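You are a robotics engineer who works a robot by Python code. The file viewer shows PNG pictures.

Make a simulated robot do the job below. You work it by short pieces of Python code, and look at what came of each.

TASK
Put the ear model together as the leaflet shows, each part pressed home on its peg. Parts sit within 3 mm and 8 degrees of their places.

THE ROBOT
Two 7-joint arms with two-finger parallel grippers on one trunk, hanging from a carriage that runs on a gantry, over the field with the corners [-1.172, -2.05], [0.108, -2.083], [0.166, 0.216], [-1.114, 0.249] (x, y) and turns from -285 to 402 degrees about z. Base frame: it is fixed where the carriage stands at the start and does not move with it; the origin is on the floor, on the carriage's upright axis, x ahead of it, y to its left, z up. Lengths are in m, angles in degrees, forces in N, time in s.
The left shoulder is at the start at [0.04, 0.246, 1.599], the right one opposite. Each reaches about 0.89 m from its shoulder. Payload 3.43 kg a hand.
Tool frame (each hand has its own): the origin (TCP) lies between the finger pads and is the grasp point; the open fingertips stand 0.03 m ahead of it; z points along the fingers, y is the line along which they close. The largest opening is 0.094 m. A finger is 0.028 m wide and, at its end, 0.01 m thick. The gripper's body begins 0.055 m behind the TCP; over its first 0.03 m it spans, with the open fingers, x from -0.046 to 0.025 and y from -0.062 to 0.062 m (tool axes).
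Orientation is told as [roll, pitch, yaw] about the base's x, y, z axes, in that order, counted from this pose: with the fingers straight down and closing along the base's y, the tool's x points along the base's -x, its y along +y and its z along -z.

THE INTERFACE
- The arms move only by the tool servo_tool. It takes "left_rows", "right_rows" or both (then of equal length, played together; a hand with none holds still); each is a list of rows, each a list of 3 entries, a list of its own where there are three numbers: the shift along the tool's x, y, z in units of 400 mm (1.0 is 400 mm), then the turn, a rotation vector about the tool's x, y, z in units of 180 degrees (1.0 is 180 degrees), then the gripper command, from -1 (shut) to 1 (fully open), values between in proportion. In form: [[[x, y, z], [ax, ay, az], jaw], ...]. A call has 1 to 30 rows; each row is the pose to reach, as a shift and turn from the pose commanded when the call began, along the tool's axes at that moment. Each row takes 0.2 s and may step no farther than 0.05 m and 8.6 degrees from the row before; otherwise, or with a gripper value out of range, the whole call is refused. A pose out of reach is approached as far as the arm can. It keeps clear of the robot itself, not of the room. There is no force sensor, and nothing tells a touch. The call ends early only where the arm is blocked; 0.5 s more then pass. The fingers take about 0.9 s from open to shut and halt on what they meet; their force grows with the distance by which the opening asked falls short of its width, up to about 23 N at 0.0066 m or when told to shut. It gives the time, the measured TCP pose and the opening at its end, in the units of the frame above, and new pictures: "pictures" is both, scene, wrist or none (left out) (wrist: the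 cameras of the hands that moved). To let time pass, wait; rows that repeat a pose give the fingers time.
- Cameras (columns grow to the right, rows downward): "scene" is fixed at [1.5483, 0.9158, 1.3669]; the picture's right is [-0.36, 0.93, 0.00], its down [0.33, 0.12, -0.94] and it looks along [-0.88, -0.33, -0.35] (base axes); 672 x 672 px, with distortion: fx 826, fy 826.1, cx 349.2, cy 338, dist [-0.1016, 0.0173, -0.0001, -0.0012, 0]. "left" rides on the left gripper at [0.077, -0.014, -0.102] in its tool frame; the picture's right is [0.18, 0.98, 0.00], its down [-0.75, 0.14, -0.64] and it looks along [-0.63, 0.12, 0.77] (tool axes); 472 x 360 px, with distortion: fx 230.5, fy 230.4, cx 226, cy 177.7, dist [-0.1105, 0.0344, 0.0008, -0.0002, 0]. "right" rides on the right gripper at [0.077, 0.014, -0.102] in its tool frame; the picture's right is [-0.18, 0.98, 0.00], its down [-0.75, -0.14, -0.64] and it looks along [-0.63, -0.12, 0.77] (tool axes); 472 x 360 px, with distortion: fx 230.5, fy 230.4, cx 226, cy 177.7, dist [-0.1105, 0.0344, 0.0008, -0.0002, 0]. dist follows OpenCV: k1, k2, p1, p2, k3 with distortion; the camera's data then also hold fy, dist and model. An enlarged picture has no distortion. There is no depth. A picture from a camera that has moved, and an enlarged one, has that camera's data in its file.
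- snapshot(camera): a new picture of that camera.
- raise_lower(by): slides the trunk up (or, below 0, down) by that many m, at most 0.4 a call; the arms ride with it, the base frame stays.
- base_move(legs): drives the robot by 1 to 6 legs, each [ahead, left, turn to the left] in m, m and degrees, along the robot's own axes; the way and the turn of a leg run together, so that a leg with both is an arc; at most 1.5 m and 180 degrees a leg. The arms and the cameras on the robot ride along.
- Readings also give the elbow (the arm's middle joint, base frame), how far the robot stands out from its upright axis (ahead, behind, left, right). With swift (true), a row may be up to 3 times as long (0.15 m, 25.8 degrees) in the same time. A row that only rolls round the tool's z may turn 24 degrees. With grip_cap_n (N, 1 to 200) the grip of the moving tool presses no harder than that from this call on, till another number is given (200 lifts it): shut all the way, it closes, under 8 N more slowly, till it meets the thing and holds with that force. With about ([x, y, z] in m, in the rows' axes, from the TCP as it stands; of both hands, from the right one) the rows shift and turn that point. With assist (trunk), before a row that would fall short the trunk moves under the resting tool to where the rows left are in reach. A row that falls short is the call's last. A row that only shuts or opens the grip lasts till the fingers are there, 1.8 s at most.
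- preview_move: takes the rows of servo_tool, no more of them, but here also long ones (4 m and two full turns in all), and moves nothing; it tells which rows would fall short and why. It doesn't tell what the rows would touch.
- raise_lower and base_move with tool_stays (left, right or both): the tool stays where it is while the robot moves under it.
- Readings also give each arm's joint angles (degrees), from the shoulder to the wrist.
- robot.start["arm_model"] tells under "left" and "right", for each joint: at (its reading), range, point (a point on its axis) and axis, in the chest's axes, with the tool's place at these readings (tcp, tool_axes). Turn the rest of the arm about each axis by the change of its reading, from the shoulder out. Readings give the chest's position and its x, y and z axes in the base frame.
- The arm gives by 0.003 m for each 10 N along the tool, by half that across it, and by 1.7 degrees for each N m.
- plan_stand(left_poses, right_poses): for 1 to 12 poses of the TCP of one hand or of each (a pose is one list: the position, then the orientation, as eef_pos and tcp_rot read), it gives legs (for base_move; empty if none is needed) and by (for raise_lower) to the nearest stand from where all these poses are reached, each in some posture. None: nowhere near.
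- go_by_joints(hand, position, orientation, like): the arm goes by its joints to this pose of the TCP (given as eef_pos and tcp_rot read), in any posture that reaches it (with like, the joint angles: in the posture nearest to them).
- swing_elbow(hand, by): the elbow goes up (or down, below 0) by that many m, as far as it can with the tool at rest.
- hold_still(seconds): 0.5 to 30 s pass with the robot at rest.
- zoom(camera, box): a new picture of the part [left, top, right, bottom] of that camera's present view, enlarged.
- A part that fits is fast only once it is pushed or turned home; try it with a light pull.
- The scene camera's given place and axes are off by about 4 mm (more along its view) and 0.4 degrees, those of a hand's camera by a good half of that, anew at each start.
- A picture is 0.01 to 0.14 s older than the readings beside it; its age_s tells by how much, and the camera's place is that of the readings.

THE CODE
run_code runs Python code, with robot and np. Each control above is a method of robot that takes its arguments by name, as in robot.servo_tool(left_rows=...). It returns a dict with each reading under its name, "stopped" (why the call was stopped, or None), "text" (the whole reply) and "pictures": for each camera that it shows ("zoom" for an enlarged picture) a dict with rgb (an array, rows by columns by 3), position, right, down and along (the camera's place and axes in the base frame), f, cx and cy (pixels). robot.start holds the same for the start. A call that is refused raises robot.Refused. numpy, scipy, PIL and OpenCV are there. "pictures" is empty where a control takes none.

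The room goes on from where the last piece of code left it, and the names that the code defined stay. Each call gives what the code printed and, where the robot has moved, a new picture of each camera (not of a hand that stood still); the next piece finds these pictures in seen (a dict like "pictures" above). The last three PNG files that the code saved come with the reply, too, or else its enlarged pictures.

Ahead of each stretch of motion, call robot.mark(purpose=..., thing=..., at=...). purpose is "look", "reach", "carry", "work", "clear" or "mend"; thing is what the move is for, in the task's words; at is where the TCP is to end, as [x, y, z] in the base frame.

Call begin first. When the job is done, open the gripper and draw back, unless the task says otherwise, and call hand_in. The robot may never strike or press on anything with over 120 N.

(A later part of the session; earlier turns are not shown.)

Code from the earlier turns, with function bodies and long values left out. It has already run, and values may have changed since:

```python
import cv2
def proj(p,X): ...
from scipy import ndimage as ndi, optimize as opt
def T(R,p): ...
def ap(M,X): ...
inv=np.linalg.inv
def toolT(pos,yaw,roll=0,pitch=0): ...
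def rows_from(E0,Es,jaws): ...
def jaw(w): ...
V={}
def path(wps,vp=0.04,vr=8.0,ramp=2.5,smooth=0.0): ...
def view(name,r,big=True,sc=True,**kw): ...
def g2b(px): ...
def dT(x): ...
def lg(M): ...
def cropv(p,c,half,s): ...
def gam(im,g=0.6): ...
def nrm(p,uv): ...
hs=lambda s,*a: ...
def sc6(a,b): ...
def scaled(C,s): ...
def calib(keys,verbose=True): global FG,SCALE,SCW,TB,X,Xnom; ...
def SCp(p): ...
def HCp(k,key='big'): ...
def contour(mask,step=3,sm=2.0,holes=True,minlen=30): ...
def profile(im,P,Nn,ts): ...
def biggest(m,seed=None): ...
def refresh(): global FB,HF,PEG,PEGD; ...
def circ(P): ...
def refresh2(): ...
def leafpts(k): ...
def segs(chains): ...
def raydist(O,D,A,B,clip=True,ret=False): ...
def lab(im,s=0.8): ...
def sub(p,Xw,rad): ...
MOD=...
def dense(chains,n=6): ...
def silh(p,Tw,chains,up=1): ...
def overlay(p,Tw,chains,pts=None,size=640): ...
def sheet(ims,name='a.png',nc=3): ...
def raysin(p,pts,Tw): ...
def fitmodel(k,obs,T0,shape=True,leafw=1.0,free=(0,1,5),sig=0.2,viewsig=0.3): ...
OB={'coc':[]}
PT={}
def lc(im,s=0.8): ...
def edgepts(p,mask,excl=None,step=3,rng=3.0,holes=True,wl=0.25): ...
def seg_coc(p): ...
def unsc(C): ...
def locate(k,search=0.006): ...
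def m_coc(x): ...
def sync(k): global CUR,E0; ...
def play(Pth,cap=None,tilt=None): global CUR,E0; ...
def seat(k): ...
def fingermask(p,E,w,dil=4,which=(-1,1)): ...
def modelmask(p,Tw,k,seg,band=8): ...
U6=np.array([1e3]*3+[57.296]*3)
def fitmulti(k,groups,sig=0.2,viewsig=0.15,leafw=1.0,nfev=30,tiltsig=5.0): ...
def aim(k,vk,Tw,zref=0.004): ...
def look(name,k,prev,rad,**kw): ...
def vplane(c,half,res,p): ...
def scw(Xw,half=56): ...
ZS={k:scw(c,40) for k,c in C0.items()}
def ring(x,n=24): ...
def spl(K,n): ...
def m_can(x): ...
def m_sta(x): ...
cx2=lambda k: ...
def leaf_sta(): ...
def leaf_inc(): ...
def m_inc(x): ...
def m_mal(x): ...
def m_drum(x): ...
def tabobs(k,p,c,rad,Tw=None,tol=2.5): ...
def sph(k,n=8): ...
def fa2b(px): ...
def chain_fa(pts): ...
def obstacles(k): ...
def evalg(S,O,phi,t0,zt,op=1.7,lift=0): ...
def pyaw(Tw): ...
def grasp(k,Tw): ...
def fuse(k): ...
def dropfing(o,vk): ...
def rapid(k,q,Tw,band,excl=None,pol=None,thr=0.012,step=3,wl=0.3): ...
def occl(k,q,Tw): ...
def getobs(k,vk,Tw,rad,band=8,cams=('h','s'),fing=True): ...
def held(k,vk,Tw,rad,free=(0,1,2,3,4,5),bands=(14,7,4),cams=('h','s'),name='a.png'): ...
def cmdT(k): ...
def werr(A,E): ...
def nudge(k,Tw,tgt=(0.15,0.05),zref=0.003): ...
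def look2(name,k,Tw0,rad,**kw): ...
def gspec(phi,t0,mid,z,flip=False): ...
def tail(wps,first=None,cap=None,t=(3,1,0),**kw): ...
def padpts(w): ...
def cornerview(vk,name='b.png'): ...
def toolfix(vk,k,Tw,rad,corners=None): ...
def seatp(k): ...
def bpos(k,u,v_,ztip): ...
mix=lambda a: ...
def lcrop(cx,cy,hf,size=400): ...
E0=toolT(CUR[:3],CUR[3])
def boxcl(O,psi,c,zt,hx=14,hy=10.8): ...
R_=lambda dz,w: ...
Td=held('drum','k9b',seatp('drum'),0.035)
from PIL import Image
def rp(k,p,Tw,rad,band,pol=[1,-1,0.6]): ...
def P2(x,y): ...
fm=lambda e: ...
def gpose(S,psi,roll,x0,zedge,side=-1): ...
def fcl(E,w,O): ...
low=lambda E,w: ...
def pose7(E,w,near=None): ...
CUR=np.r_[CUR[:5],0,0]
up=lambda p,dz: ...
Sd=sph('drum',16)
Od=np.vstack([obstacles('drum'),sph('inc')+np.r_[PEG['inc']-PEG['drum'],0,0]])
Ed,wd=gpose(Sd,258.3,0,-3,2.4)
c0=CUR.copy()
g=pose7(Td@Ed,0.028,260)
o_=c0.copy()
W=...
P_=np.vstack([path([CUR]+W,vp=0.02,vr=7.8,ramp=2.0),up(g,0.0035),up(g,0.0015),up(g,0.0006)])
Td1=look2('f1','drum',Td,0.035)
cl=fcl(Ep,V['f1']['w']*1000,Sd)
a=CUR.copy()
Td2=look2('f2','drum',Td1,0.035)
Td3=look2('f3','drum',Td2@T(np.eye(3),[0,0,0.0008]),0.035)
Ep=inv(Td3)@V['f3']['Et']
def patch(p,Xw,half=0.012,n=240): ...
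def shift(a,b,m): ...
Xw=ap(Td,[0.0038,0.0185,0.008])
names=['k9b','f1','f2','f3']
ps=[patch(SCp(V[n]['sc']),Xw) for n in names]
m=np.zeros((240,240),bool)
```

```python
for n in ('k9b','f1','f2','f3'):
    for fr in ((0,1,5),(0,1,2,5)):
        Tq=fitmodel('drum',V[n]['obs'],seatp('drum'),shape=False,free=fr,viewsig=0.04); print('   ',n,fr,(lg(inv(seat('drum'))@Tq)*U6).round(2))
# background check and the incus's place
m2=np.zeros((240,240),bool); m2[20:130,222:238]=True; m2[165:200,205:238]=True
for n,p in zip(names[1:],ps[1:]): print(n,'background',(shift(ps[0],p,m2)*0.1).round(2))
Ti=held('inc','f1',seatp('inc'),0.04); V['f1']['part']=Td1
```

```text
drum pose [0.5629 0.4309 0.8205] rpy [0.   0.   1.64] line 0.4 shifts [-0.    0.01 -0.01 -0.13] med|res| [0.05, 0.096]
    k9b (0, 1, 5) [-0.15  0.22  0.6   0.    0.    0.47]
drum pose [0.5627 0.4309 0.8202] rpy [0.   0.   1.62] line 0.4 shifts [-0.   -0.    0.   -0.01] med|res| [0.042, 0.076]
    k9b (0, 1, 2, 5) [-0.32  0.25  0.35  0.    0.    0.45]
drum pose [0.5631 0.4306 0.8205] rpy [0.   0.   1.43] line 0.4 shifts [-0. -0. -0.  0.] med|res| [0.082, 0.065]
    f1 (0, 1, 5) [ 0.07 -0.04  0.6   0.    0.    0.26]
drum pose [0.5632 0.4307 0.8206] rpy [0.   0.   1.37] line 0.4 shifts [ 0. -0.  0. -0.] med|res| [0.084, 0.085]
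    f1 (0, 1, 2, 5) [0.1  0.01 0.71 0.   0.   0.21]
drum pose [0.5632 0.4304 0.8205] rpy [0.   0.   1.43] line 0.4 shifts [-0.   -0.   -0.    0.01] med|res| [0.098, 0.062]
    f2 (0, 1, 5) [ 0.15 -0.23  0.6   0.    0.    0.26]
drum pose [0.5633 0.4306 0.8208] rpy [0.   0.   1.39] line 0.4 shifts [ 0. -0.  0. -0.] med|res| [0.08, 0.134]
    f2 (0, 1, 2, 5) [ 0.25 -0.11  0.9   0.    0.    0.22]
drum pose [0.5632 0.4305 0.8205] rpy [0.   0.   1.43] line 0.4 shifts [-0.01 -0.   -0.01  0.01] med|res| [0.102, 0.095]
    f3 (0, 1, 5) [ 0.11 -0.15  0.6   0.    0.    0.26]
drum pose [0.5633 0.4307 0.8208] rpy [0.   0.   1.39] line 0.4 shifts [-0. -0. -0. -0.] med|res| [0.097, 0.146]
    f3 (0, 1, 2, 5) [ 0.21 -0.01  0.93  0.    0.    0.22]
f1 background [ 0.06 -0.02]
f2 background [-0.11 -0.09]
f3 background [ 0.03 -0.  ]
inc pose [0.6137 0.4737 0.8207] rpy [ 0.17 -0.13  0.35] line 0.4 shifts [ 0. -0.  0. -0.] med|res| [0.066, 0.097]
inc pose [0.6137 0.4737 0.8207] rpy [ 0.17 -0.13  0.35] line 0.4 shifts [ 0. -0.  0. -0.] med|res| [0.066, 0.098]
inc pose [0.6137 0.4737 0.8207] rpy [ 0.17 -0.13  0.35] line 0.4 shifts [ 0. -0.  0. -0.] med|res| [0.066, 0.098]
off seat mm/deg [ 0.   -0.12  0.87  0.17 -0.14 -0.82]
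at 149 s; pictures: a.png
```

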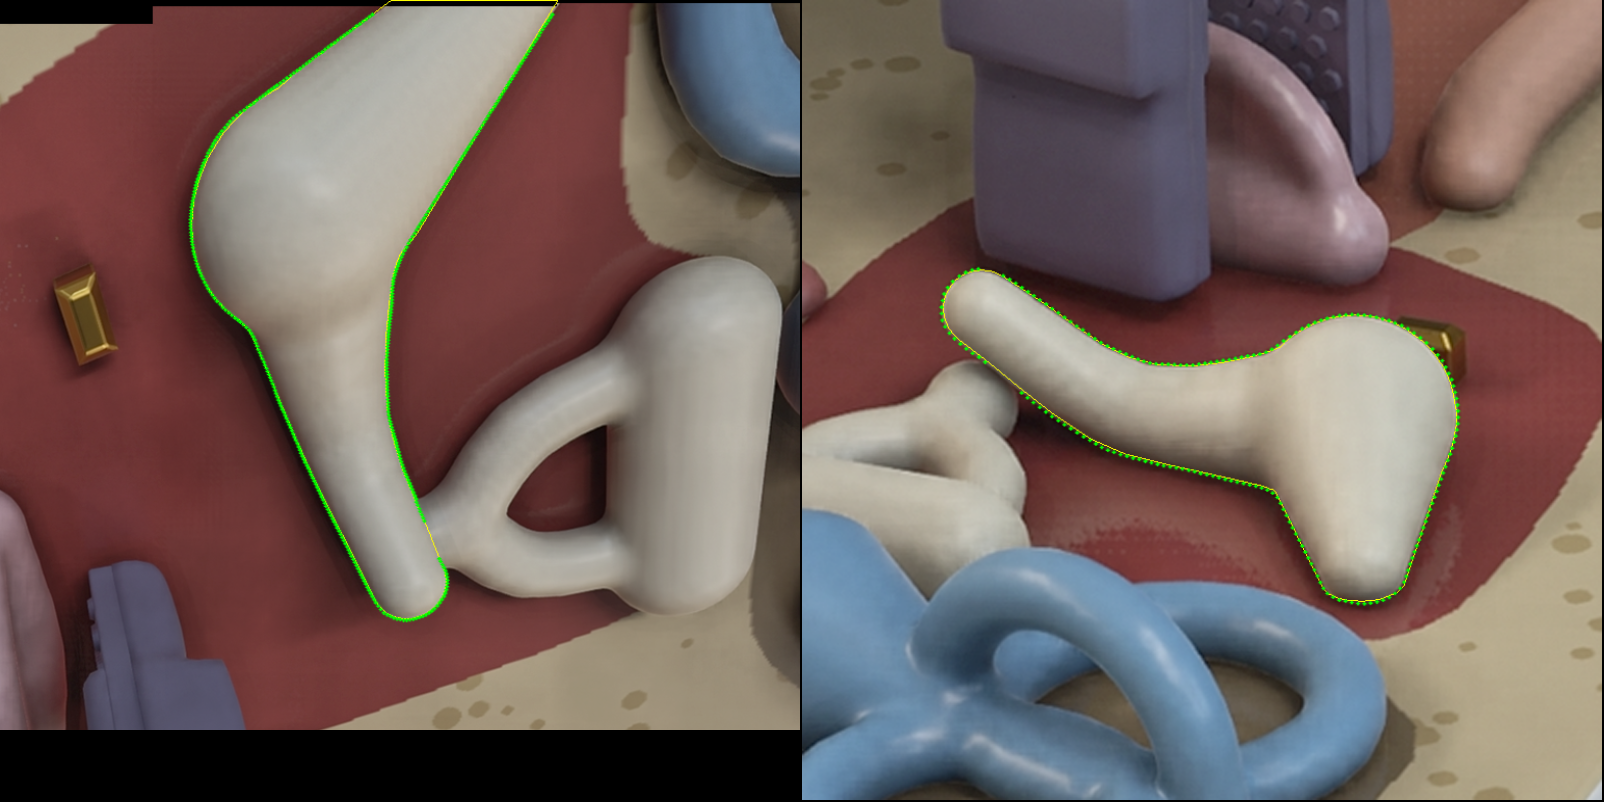

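```python
k='mal'; c=ap(PT[k],MOD[k]['c'])
obs=[tabobs(k,SCp(ZS[k]),c,0.04,PT[k],1.0)]
for n in ('k1','i1','i2'):
    q=sub(HCp(n),c,0.05); pts=rapid(k,q,PT[k],14,fingermask(q,V[n]['Et'],V[n]['w']),[1,-1,0.6]); obs.append((q,pts))
PT[k]=fitmulti(k,[(obs,PT[k],(0,1,5))],nfev=30,viewsig=0.25)[0]
obs2=[]
for q,_ in obs:
    obs2.append((q,rapid(k,q,PT[k],5,None,[1,-1,0.6])))
obs2[0]=obs[0]
PT[k]=fitmulti(k,[(obs2,PT[k],(0,1,5))],nfev=30,viewsig=0.25)[0]; OB[k]=obs2
print(MOD[k]['x'].round(2).reshape(-1,4))
sheet([overlay(q,PT[k],MOD[k]['f'](MOD[k]['x']),pts,600) for q,pts in obs2],nc=2)
S=sph('mal',16); O=obstacles('mal')
for psi in (168,171,174,177,180,184):
    for x0 in (-6,-3,0,3,6):
        Eg,wg=gpose(S,psi,0,x0,1.0); c1=fcl(Eg,wg,S); c2=fcl(Eg,wg+5,O)
        print(psi,x0,round(wg,1),'contact x',c1[0][1][0],c1[1][1][0],'cl',c2[0][0],c2[1][0],c2[0][1],c2[1][1])
```

```text
mal cost 74.2 line 0.83 med [0.036, 0.039, 0.031, 0.021, 0.079]
   [0.1039 0.511  0.8002] [  0.     0.   176.59] [-0.02  0.12  0.19 -0.41 -0.07  0.13 -0.03  0.11]
mal cost 129.4 line 0.83 med [0.036, 0.055, 0.032, 0.02, 0.086]
   [0.1039 0.511  0.8002] [  0.     0.   176.41] [-0.02  0.14  0.2  -0.43 -0.07  0.1  -0.03  0.09]
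[[ -0.13  -0.08   6.27  12.04]
 [ -1.94  -9.32   4.16   6.82]
 [ -3.79 -18.9    3.42   6.03]
 [ -8.98 -49.09   2.5    4.46]]
168 -6 66.3 contact x 5.9 7.4 cl 6.0 -7.7 [30.3, -28.4, 24.4] [-11.1, 36.2, 27.3]
168 -3 66.3 contact x 2.9 4.4 cl 3.3 -7.6 [27.3, -28.4, 24.4] [-14.1, 36.2, 27.3]
168 0 66.3 contact x -0.1 1.4 cl 0.8 -4.7 [24.3, -28.4, 24.4] [-17.1, 35.2, 27.3]
168 3 66.3 contact x -3.1 -1.6 cl -1.5 -1.7 [21.3, -28.4, 24.4] [-20.1, 35.2, 27.3]
168 6 66.3 contact x -6.1 -4.6 cl -3.4 1.2 [18.3, -28.4, 24.4] [-23.1, 34.2, 27.3]
171 -6 66.3 contact x 5.9 4.8 cl 6.9 -7.5 [30.6, -27.1, 24.4] [-14.1, 36.2, 27.3]
171 -3 66.3 contact x 2.9 1.8 cl 4.3 -4.6 [27.6, -27.1, 24.4] [-17.0, 35.2, 27.3]
171 0 66.3 contact x -0.1 -1.2 cl 1.8 -1.7 [24.6, -27.1, 24.4] [-20.0, 34.2, 27.3]
171 3 66.3 contact x -3.1 -4.2 cl -0.4 1.3 [21.6, -27.1, 24.4] [-23.0, 34.2, 27.3]
171 6 66.3 contact x -6.1 -7.2 cl -2.1 4.2 [18.6, -27.1, 24.4] [-25.9, 33.2, 27.3]
174 -6 66.2 contact x 5.9 2.2 cl 7.8 -4.5 [30.9, -25.8, 24.4] [-17.1, 35.1, 27.3]
174 -3 66.2 contact x 2.9 -0.8 cl 5.2 -1.6 [27.9, -25.8, 24.4] [-20.0, 34.2, 27.3]
174 0 66.2 contact x -0.1 -3.8 cl 2.9 1.4 [24.9, -25.8, 24.4] [-22.9, 33.2, 27.3]
174 3 66.2 contact x -3.1 -6.8 cl 0.8 4.3 [21.9, -25.8, 24.4] [-25.9, 33.2, 27.3]
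174 6 66.2 contact x -6.1 -9.8 cl -0.8 5.7 [18.9, -25.8, 24.4] [10.3, 57.9, 27.8]
177 -6 65.9 contact x 5.9 -0.4 cl 8.6 -1.4 [31.1, -24.3, 24.4] [-20.0, 34.0, 27.3]
177 -3 65.9 contact x 2.9 -3.4 cl 6.2 1.5 [28.1, -24.3, 24.4] [-22.8, 33.0, 27.3]
177 0 65.9 contact x -0.1 -6.4 cl 3.9 4.3 [25.1, -24.3, 24.4] [-25.7, 32.0, 27.3]
177 3 65.9 contact x -3.1 -9.4 cl 2.0 6.7 [22.1, -24.3, 24.4] [9.2, 58.8, 27.8]
177 6 65.9 contact x -6.1 -12.4 cl 0.5 6.7 [19.1, -24.3, 24.4] [6.2, 58.8, 27.8]
180 -6 65.5 contact x 5.9 -3.0 cl 9.5 1.6 [31.3, -22.8, 24.4] [-22.6, 31.8, 27.3]
180 -3 65.5 contact x 2.9 -6.0 cl 7.1 4.4 [28.3, -22.8, 24.4] [-25.4, 30.8, 27.3]
180 0 65.5 contact x -0.1 -9.0 cl 5.0 7.2 [25.3, -22.8, 24.4] [-28.2, 29.9, 27.3]
180 3 65.5 contact x -3.1 -12.0 cl 3.2 7.6 [22.3, -22.8, 24.4] [5.0, 59.5, 27.8]
180 6 65.5 contact x -6.1 -15.0 cl 1.7 7.6 [19.3, -22.8, 24.4] [2.0, 59.5, 27.8]
184 -6 64.8 contact x 5.9 -6.4 cl 10.6 5.4 [31.3, -20.7, 24.4] [-26.2, 30.0, 27.3]
184 -3 64.8 contact x 2.9 -9.4 cl 8.4 8.2 [28.3, -20.7, 24.4] [-28.7, 28.1, 27.3]
184 0 64.8 contact x -0.1 -12.4 cl 6.4 8.7 [25.3, -20.7, 24.4] [2.4, 60.2, 27.8]
184 3 64.8 contact x -3.1 -15.4 cl 4.7 8.7 [22.3, -20.7, 24.4] [-0.6, 60.2, 27.8]
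184 6 64.8 contact x -6.1 -18.4 cl 3.4 6.8 [19.3, -20.7, 24.4] [22.0, 25.5, 28.3]
at 149 s; pictures: a.png
```

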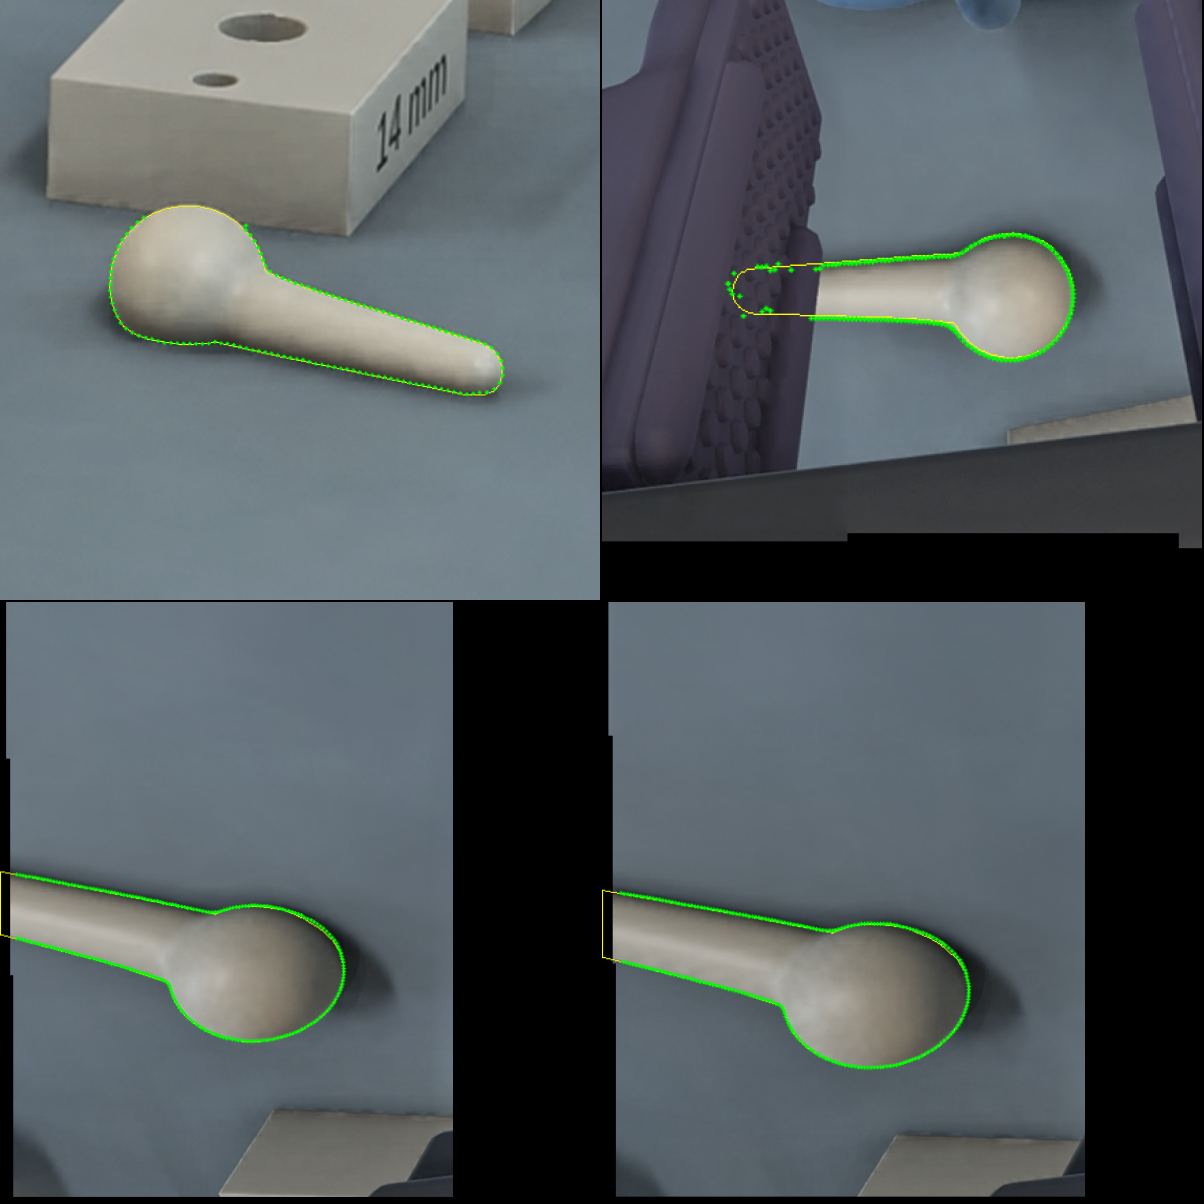

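```python
PSI=176; Eg,wg=gpose(S,PSI,0,0,1.5); print(Eg[:3,3]*1000,wg,fcl(Eg,wg,S),fcl(Eg,wg+5,O))
g=pose7(PT[k]@Eg,0.080,350); g[5:]=0; print(g)
sync('f3'); c0=CUR.copy(); o_=c0.copy(); o_[4]=0.028
W=[up(o_,0.020),np.r_[c0[0]-0.004,c0[1]+0.001,c0[2]+0.042,c0[3]+2,0.029,0,0],np.r_[c0[0]-0.06,c0[1]+0.012,0.922,c0[3]+14,0.04,0,0],np.r_[0.36,0.475,0.925,305,0.066,0,0],
   np.r_[g[0]+0.045,g[1]-0.008,0.893,g[3]-6,0.080,0,0],np.r_[g[0]+0.003,g[1],g[2]+0.033,g[3],0.080,0,0],up(g,0.015)]
P_=np.vstack([path([o_]+W,vp=0.04,vr=7.8,ramp=2.5),up(g,0.011),up(g,0.009)])
print(len(P_),P_[:,:5].round(3).tolist())
Es=[toolT(p[:3],p[3],*p[5:7]) for p in P_]
pv=robot.preview_move(right_rows=rows_from(E0,Es,[jaw(p[4]) for p in P_])); print(pv['text'][:300])
assert pv['text'].startswith('every row')
robot.mark(purpose='clear',thing='eardrum',at=[float(a) for a in c0[:3]+[0,0,0.04]])
play(np.array([o_]),cap=200)
robot.mark(purpose='reach',thing='malleus',at=[float(a) for a in g[:3]])
r=play(P_)
v=view('m1',r); v['det']=None
im=toolfix('m1',k,PT[k],0.05); Image.fromarray(cornerview('m1')).save('b.png')
q=sub(SCp(v['sc']),ap(PT[k],MOD[k]['c']),0.055)
sheet([im,overlay(q,PT[k],MOD[k]['f'](MOD[k]['x']),None,798)])
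print(pose7(v['Et'],0))
```

```text
[ -1.4683 -20.9973  31.5   ] 66.00185503883739 [(np.float64(0.0), [-0.1, -21.0, 25.2]), (np.float64(0.0), [-5.5, 28.5, 29.0])] [(np.float64(3.6), [25.0, -24.8, 24.9]), (np.float64(3.3), [-24.7, 32.4, 27.8])]
[  0.1067   0.5318   0.8317 352.4071   0.08     0.       0.    ]
19 [[0.563, 0.428, 0.862, 260.004, 0.028], [0.562, 0.428, 0.885, 260.564, 0.028], [0.54, 0.432, 0.912, 266.502, 0.033], [0.504, 0.439, 0.922, 273.721, 0.04], [0.47, 0.447, 0.923, 281.241, 0.047], [0.435, 0.456, 0.924, 288.76, 0.054], [0.401, 0.465, 0.925, 296.28, 0.06], [0.366, 0.474, 0.925, 303.799, 0.065], [0.33, 0.482, 0.924, 311.319, 0.069], [0.294, 0.491, 0.921, 318.838, 0.072], [0.258, 0.5, 0.917, 326.358, 0.075], [0.221, 0.508, 0.91, 333.797, 0.078], [0.185, 0.517, 0.902, 340.757, 0.079], [0.148, 0.525, 0.892, 346.932, 0.08], [0.117, 0.531, 0.875, 351.678, 0.08], [0.107, 0.532, 0.854, 352.407, 0.08], [0.107, 0.532, 0.847, 352.407, 0.08], [0.107, 0.532, 0.843, 352.407, 0.08], [0.107, 0.532, 0.841, 352.407, 0.08]]
every row is in reach
{'stopped': None, 'time': 149.7, 'right_eef_pos': [0.5644, 0.4277, 0.8547], 'right_tcp_rot': [-0.3, 0.4, -100.0], 'right_gripper_width': 0.0286, 'right_joint angles': [47.1, 60.4, -120.5, 89.4, -20.1, -18.9, -57.3], 'right_elbow': [0.6813, 0.3654, 1.3801], 'chest position': [0.153, 0.1946, 1.5215]}
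["right joints allow a turn about the tool's z of: [250.0, -120.0]"]
{'stopped': None, 'time': 153.9, 'right_eef_pos': [0.1062, 0.5317, 0.8427], 'right_tcp_rot': [0.2, 0.0, -7.4], 'right_gripper_width': 0.0797, 'right_joint angles': [51.4, -9.8, -123.5, 50.2, -47.2, -14.9, -106.2], 'right_elbow': [0.3137, 0.4826, 1.3035], 'chest position': [0.152, 0.1938, 1.5205]}
["right joints allow a turn about the tool's z of: [290.0, -80.0]"]
tool fix [ 0.54 -0.63  0.38 -0.03 -0.    0.07] tool [0.1065 0.5304 0.8419] vs cmd [-0.17 -1.41  1.13] sd [0.21 0.13 0.34]
[  0.1065   0.5304   0.8419 352.446    0.       0.2763   0.036 ]
at 154 s; pictures: scene, right, b.png, a.png
```

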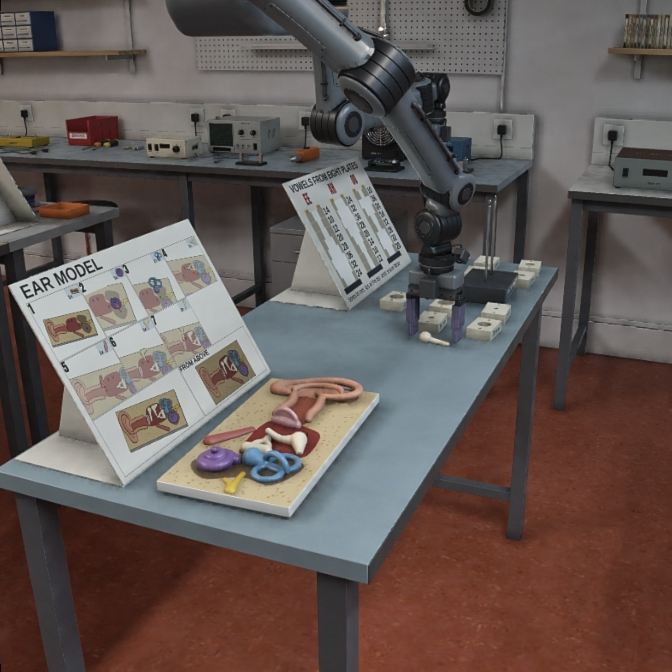

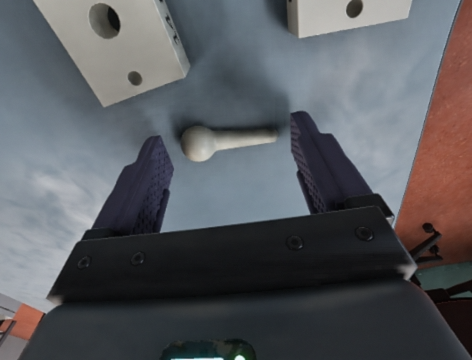

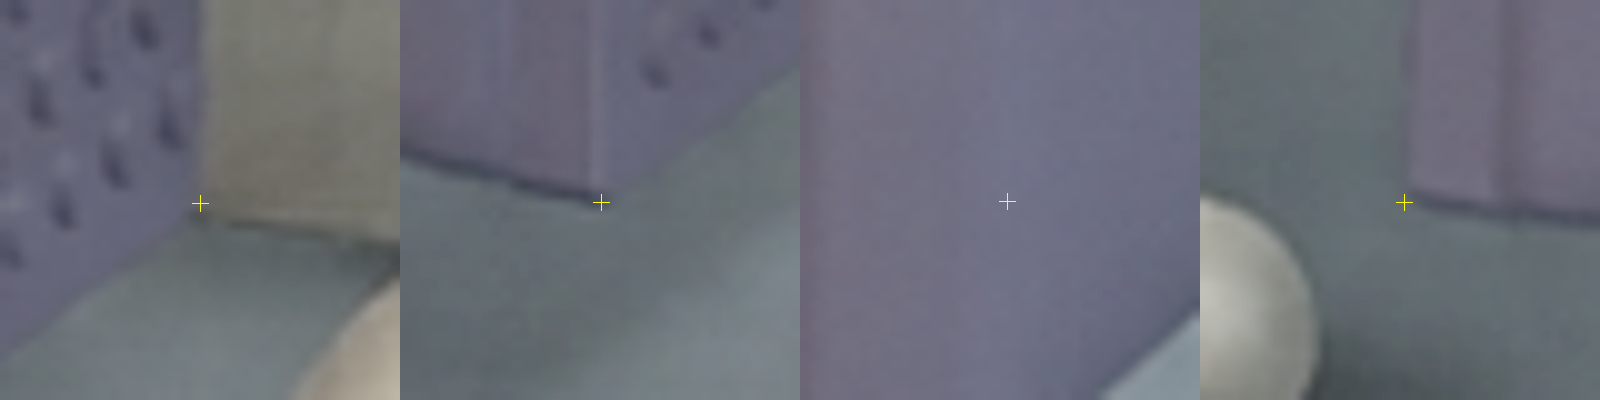

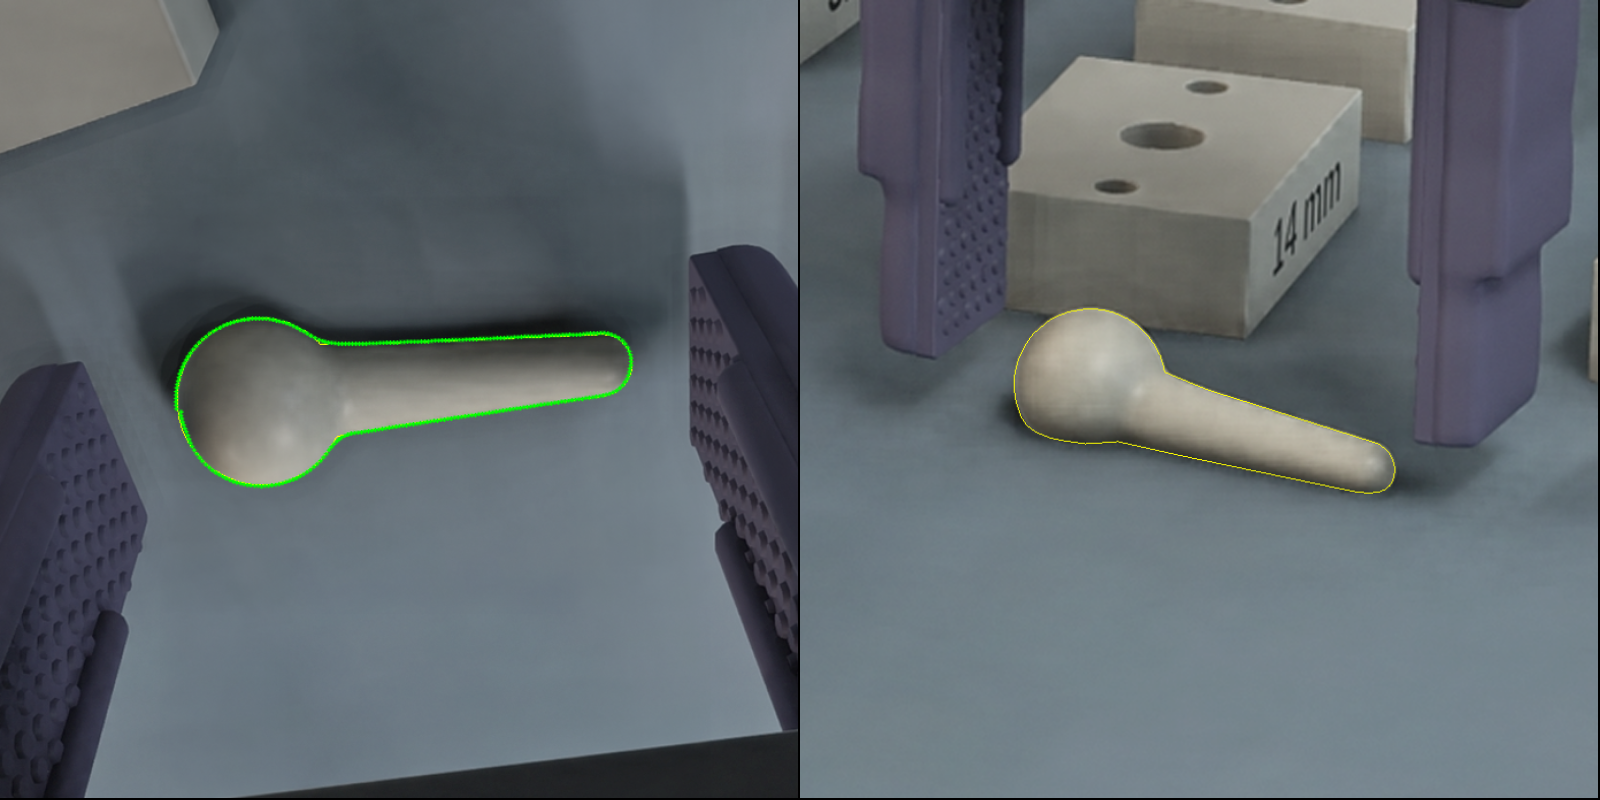

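```python
cu=v['cuv']; cs={0:cu[0]+[0.0,0.4],1:cu[1]+[0,0.5],3:cu[3]+[0.1,0.5]}
toolfix('m1',k,PT[k],0.05,corners=cs)
q=sub(HCp('m1'),ap(PT[k],MOD[k]['c']),0.045); o5=(q,rapid(k,q,PT[k],4,fingermask(q,v['Et'],v['w']),[1,-1,0.6]))
PT[k]=fitmulti(k,[([OB[k][0],OB[k][2],OB[k][3],o5],PT[k],(0,1,5))],nfev=30,viewsig=0.2)[0]; print(MOD[k]['x'].round(2).reshape(-1,4))
toolfix('m1',k,PT[k],0.05,corners=cs)
S=sph('mal',16); Eg,wg=gpose(S,PSI,0,0,1.4); g=pose7(PT[k]@Eg,0.074,350); g[5:]=0; sync('m1'); print((g-CUR)[:3]*1000)
robot.mark(purpose='reach',thing='malleus',at=[float(a) for a in g[:3]])
r=play(np.array([np.r_[(g[:2]+CUR[:2])/2,g[2]+0.0075,g[3],0.077,0,0],up(g,0.004),up(g,0.0015),up(g,0.0002)]))
v=view('m2',r); v['det']=None
im=toolfix('m2',k,PT[k],0.05); Image.fromarray(cornerview('m2')).save('b.png')
q=sub(SCp(v['sc']),ap(PT[k],MOD[k]['c']),0.055)
sheet([im,overlay(q,PT[k],MOD[k]['f'](MOD[k]['x']),None,798)])
Ep=inv(PT[k])@v['Et']; print('tool in part',Ep[:3,3]*1000,Eg[:3,3]*1000,'low',low(Ep,v['w']*1000).round(1),fcl(Ep,v['w']*1000,S))
```

```text
tool fix [ 0.48 -0.63  0.48 -0.03 -0.    0.07] tool [0.1065 0.5304 0.8418] vs cmd [-0.12 -1.42  1.03] sd [0.1  0.1  0.15]
mal cost 74.2 line 0.83 med [0.036, 0.031, 0.023, 0.036, 0.073]
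   [0.104  0.5109 0.8002] [  0.     0.   176.61] [-0.07  0.16 -0.05  0.05 -0.01  0.04 -0.02 -0.01]
[[ -0.12  -0.08   6.3   12.03]
 [ -1.87  -9.22   4.06   6.82]
 [ -3.98 -19.73   3.36   5.99]
 [ -8.94 -48.97   2.39   4.5 ]]
tool fix [ 0.49 -0.65  0.49 -0.    0.    0.01] tool [0.1065 0.5304 0.8418] vs cmd [-0.12 -1.44  1.02] sd [0.1  0.1  0.15]
[  0.1288   1.3668 -10.12  ]
{'stopped': None, 'time': 155.1, 'right_eef_pos': [0.106, 0.5337, 0.8324], 'right_tcp_rot': [-0.2, -0.2, -7.4], 'right_gripper_width': 0.0735, 'right_joint angles': [49.3, -10.7, -121.7, 45.7, -47.3, -14.5, -109.8], 'right_elbow': [0.3062, 0.4725, 1.2916], 'chest position': [0.1534, 0.1941, 1.5182]}
["right joints allow a turn about the tool's z of: [270.0, -80.0]"]
tool fix [-0.5  -0.68 -0.12 -0.01 -0.    0.02] tool [0.1067 0.5327 0.8321] vs cmd [0.06 0.92 0.26] sd [0.2  0.12 0.32]
tool in part [ -1.4752 -21.8841  31.861 ] [ -1.4661 -20.9668  31.4   ] low [2.1 2.1 1.8 1.7 1.9 2.  1.7 1.6] [(np.float64(3.0), [-0.1, -21.8, 25.6]), (np.float64(4.6), [-5.4, 27.7, 29.4])]
at 155 s; pictures: scene, right, b.png, a.png
```

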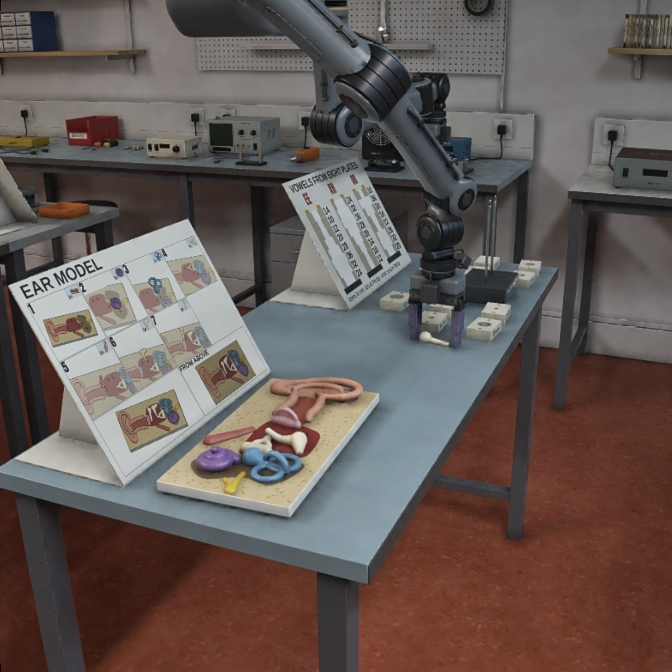

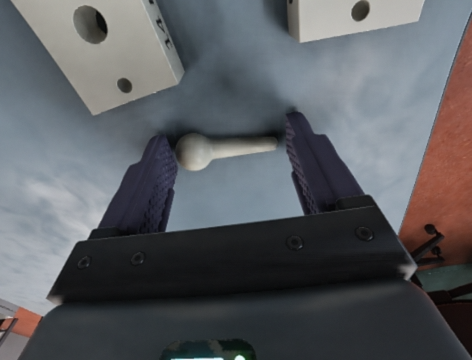

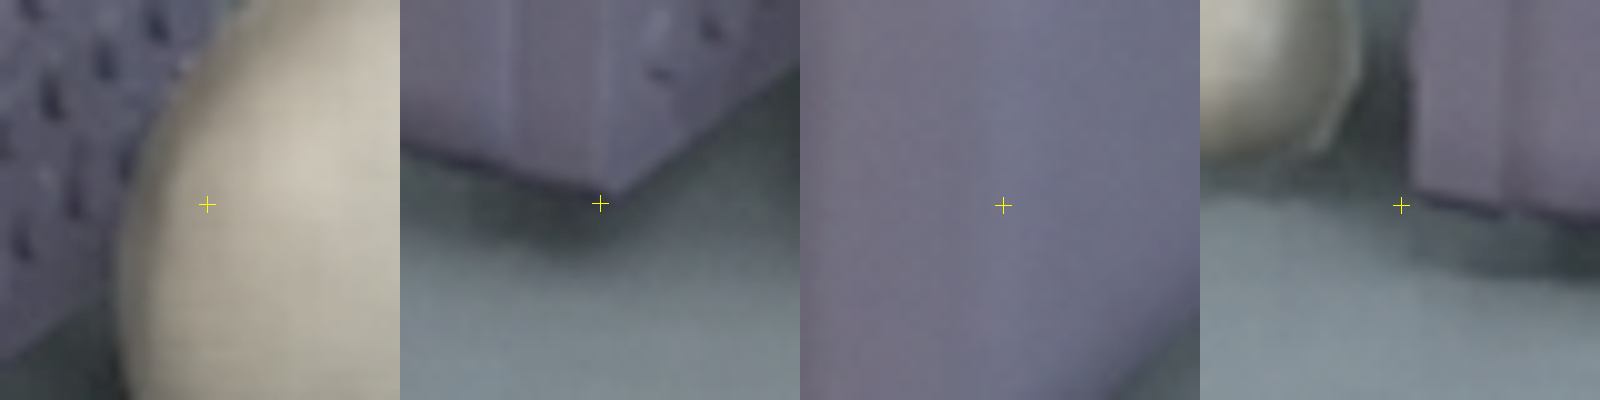

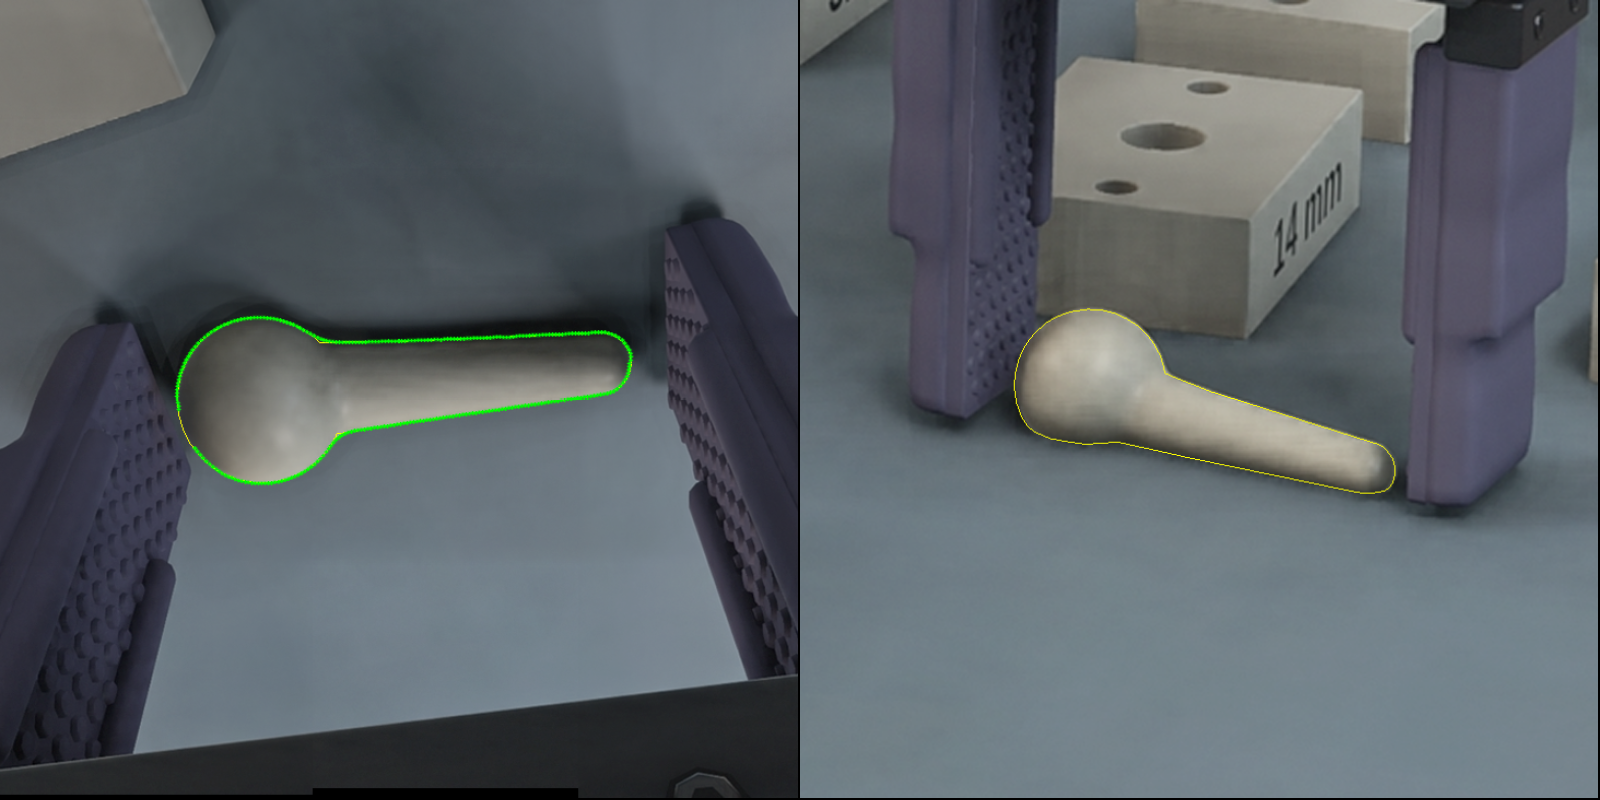

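```python
a=CUR+np.r_[0,-0.0007,-0.0006,0,0,0,0]; a[4]=0.0
r=play(np.array([a,a]))
v=view('m3',r); v['det']=None
F2=V['m2']['cam']@inv(Xnom); F2=F2@dT(lg(inv(F2)@V['m2']['E'])*0.35)
v['Et']=V['m2']['Et']@inv(F2)@fuse('m3')
Tw=PT[k].copy()
for b in (10,6,4):
    o=[]
    for p in (HCp('m3'),SCp(v['sc'])):
        q=sub(p,ap(Tw,MOD[k]['c']),0.045); o.append((q,rapid(k,q,Tw,b,fingermask(q,v['Et'],v['w']),[1,-1,0.6])))
    Tw=fitmodel(k,o,Tw,shape=False,free=(0,1,5),viewsig=0.5)
print('moved',(lg(inv(PT[k])@Tw)*U6).round(2)); v['part']=Tw
Ep=inv(Tw)@v['Et']; print('tool in part',Ep[:3,3]*1000,'low',low(Ep,v['w']*1000).round(1),fcl(Ep,v['w']*1000,S),fcl(Ep,v['w']*1000+6,O))
sheet([overlay(p,Tw,MOD[k]['f'](MOD[k]['x']),pts,798) for p,pts in o])
```

```text
{'stopped': None, 'time': 156.3, 'right_eef_pos': [0.1068, 0.5323, 0.8309], 'right_tcp_rot': [-0.1, -0.2, -7.4], 'right_gripper_width': 0.0641, 'right_joint angles': [49.1, -10.8, -121.8, 45.5, -47.2, -14.5, -109.8], 'right_elbow': [0.3047, 0.4706, 1.2913], 'chest position': [0.1534, 0.1941, 1.5182]}
["right joints allow a turn about the tool's z of: [270.0, -80.0]"]
mal pose [0.1042 0.511  0.8002] rpy [  0.     0.   176.72] line 0.4 shifts [ 0.11 -0.3  -0.23  0.18] med|res| [0.02, 0.036]
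mal pose [0.1041 0.511  0.8002] rpy [  0.     0.   176.71] line 0.4 shifts [ 0.1  -0.31 -0.21  0.18] med|res| [0.021, 0.036]
mal pose [0.1041 0.511  0.8002] rpy [  0.     0.   176.72] line 0.4 shifts [ 0.1  -0.31 -0.21  0.18] med|res| [0.021, 0.036]
moved [-0.17 -0.1   0.    0.    0.    0.1 ]
tool in part [ -1.3952 -20.8026  31.0373] low [1.1 1.1 1.1 1.1 1.  1.  1.  0.9] [(np.float64(-0.7), [-0.1, -20.7, 24.8]), (np.float64(-1.1), [-5.3, 28.7, 28.6])] [(np.float64(3.3), [25.0, -24.7, 24.4]), (np.float64(3.0), [-24.5, 31.8, 27.4])]
at 156 s; pictures: scene, right, a.png
```

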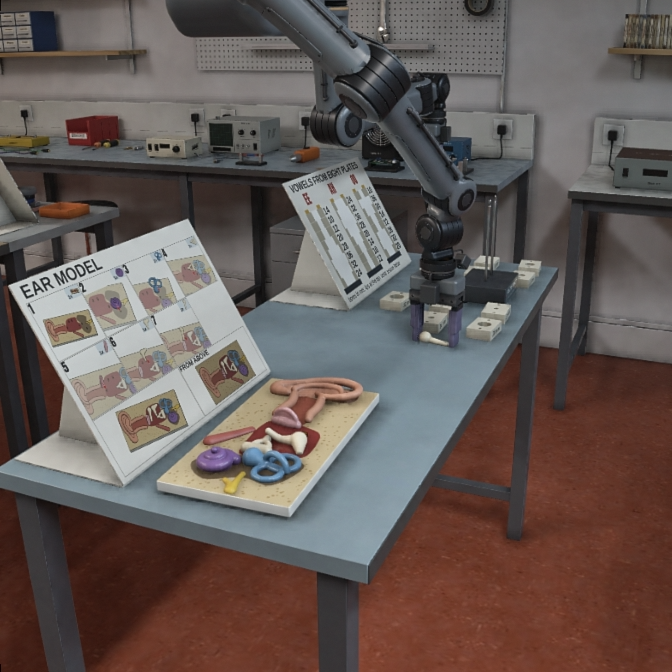

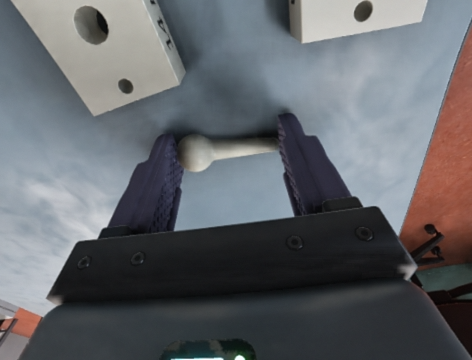

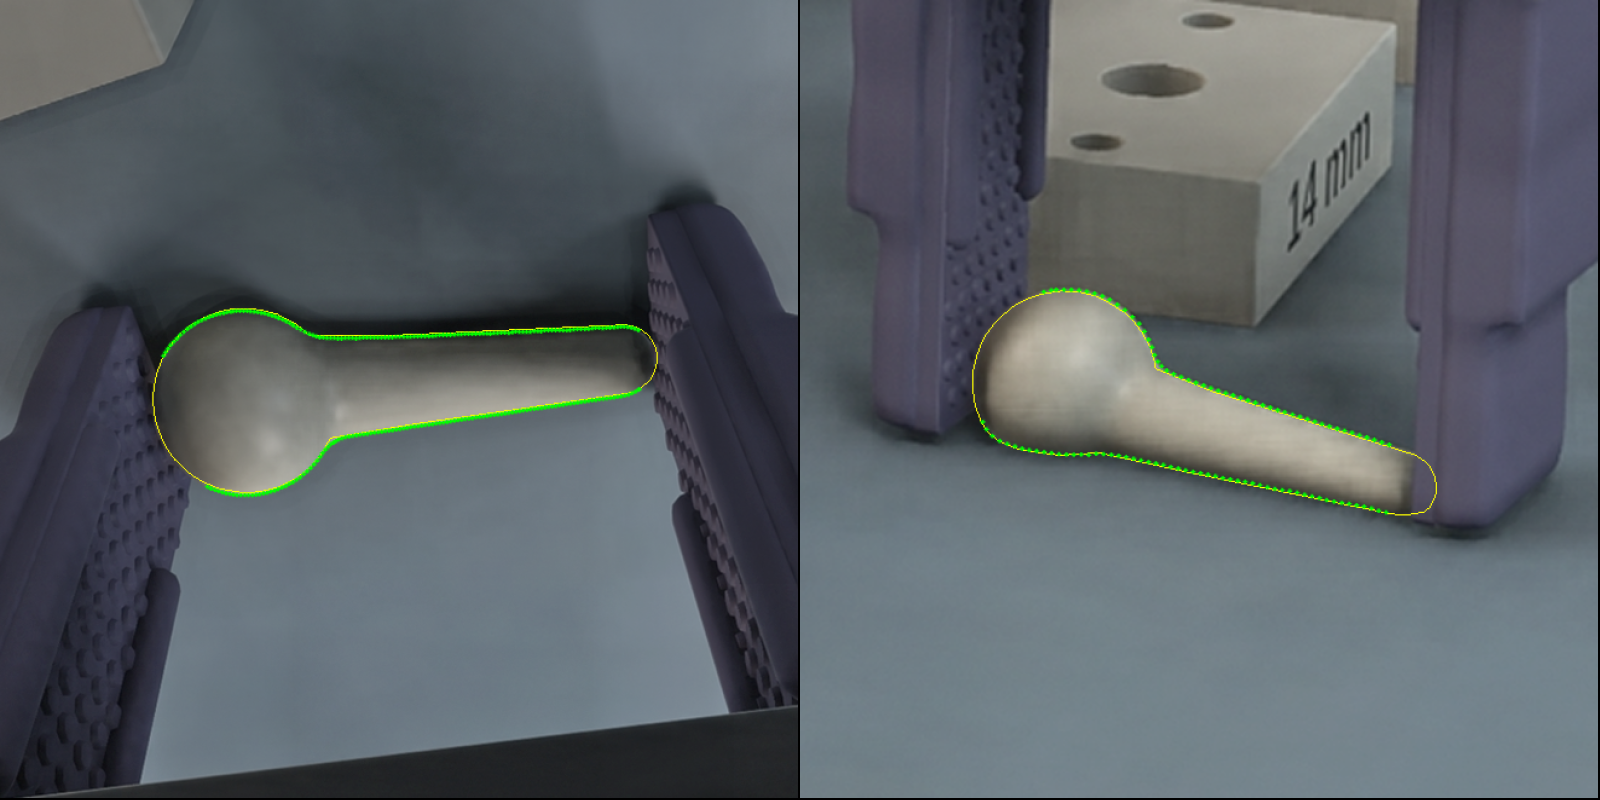

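```python
G=inv(v['Et'])@Tw
h=pose7(seatp(k)@inv(G),0.0,180); h[0]-=0.0003; print(h,pose7(v['Et'],0))
sync('m3'); c0=CUR.copy(); c0[5:]=h[5:]; t_=h[5:]
W=[up(c0,0.008),np.r_[c0[0]+0.010,c0[1]-0.002,c0[2]+0.035,c0[3]-10,0,t_],np.r_[0.24,0.512,0.912,c0[3]-56,0,t_],np.r_[0.44,0.478,0.922,h[3]+50,0,t_],
   np.r_[h[0]-0.030,h[1]+0.004,0.908,h[3]+9,0,t_],np.r_[h[0]-0.002,h[1],h[2]+0.040,h[3],0,t_],up(h,0.019)]
P_=np.vstack([path([CUR]+W,vp=0.04,vr=8.4,ramp=2.5),up(h,0.0145),up(h,0.012),up(h,0.011)]); print(len(P_)); print(P_[:,:4].round(3).tolist())
Es=[toolT(p[:3],p[3],*p[5:7]) for p in P_]
# room round the part and the fingers at each row over the board
Sm=sph('mal',4); Ow=np.c_[ap(seatp(k),O[:,:3]/1000)*1000,O[:,3]]; Ow=Ow[::2]
for E in Es[-9:]:
    Pw=ap(E@G,Sm[:,:3]/1000)*1000; d=(np.linalg.norm(Pw[:,None]-Ow[None,:,:3],axis=2)-Sm[:,3:]-Ow[None,:,3]).min(); print(round(d,1),[a[0] for a in fcl(E,64,Ow)])
pv=robot.preview_move(right_rows=rows_from(E0,Es,[-1]*len(Es))); print(pv['text'][:300])
assert pv['text'].startswith('every row') and len(P_)<=30
robot.mark(purpose='carry',thing='malleus',at=[float(a) for a in h[:3]])
r=play(P_)
Tw=look('m4',k,'m3',0.04)
```

```text
[  0.587    0.4504   0.8515 176.9663   0.      -0.0468  -0.2287] [  0.1067   0.5317   0.8313 352.514    0.      -0.0468  -0.2287]
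28
[[0.107, 0.532, 0.839, 352.513], [0.11, 0.531, 0.856, 348.448], [0.119, 0.529, 0.869, 340.723], [0.135, 0.527, 0.881, 332.592], [0.156, 0.524, 0.891, 324.46], [0.18, 0.521, 0.9, 316.329], [0.205, 0.517, 0.906, 308.197], [0.23, 0.514, 0.911, 300.066], [0.253, 0.51, 0.913, 291.934], [0.276, 0.506, 0.915, 283.803], [0.299, 0.503, 0.917, 275.671], [0.322, 0.499, 0.918, 267.54], [0.346, 0.495, 0.92, 259.408], [0.37, 0.491, 0.921, 251.277], [0.393, 0.487, 0.921, 243.146], [0.417, 0.482, 0.922, 235.014], [0.44, 0.478, 0.922, 226.883], [0.463, 0.473, 0.921, 218.751], [0.486, 0.468, 0.92, 210.62], [0.509, 0.464, 0.917, 202.488], [0.532, 0.459, 0.913, 194.357], [0.556, 0.455, 0.908, 186.225], [0.579, 0.451, 0.899, 178.501], [0.587, 0.45, 0.878, 176.966], [0.587, 0.45, 0.871, 176.966], [0.587, 0.45, 0.866, 176.966], [0.587, 0.45, 0.864, 176.966], [0.587, 0.45, 0.863, 176.966]]
52.1 [np.float64(65.6), np.float64(45.6)]
41.3 [np.float64(59.8), np.float64(36.0)]
28.3 [np.float64(55.0), np.float64(30.6)]
19.7 [np.float64(35.1), np.float64(22.3)]
10.2 [np.float64(13.4), np.float64(8.0)]
8.0 [np.float64(7.2), np.float64(6.9)]
5.6 [np.float64(4.4), np.float64(6.9)]
4.5 [np.float64(3.1), np.float64(5.5)]
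4.1 [np.float64(2.7), np.float64(4.8)]
every row is in reach
{'stopped': None, 'time': 162.2, 'right_eef_pos': [0.5868, 0.451, 0.8611], 'right_tcp_rot': [0.2, -0.4, 177.2], 'right_gripper_width': 0.0641, 'right_joint angles': [24.9, 63.9, -84.2, 85.1, -32.1, -19.0, 12.2], 'right_elbow': [0.6886, 0.3172, 1.3617], 'chest position': [0.1535, 0.1933, 1.5211]}
["right joints allow a turn about the tool's z of: [320.0, -210.0]"]
m4 speckles (52, 0.084)
Traceback (most recent call last):
  File "code32", line 8, in look
    v=view(name,LOG[-1],**kw); locate(name); KEYS.append(name); calib(KEYS[:4]+KEYS[4:][-6:],False); refresh2()
                                                                                                     ~~~~~~~~^^
  File "code23", line 5, in refresh2
    refresh()
    ~~~~~~~^^
  File "code22", line 8, in refresh
    r=opt.least_squares(f,[.0025,.0045,.005,.007,.0015]+[0,0]*6,x_scale=1e-3); PEGD=r.x[:5]; PEG={k:r.x[5+2*j:7+2*j]*1000 for j,k in enumerate(names)}
  File "code22", line 7, in f
    def f(x): return np.concatenate([(proj(q,ap(TB,pegpts(x[5+2*j:7+2*j],*x[:5])))-PEGOBS[k]).ravel() for j,k in enumerate(names)])
                                                                                   ~~~~~~^^^
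KeyError: 'k9b'
at 162 s; pictures: scene, right, 1573_zoom.png, 1574_zoom.png, 1575_zoom.png
```

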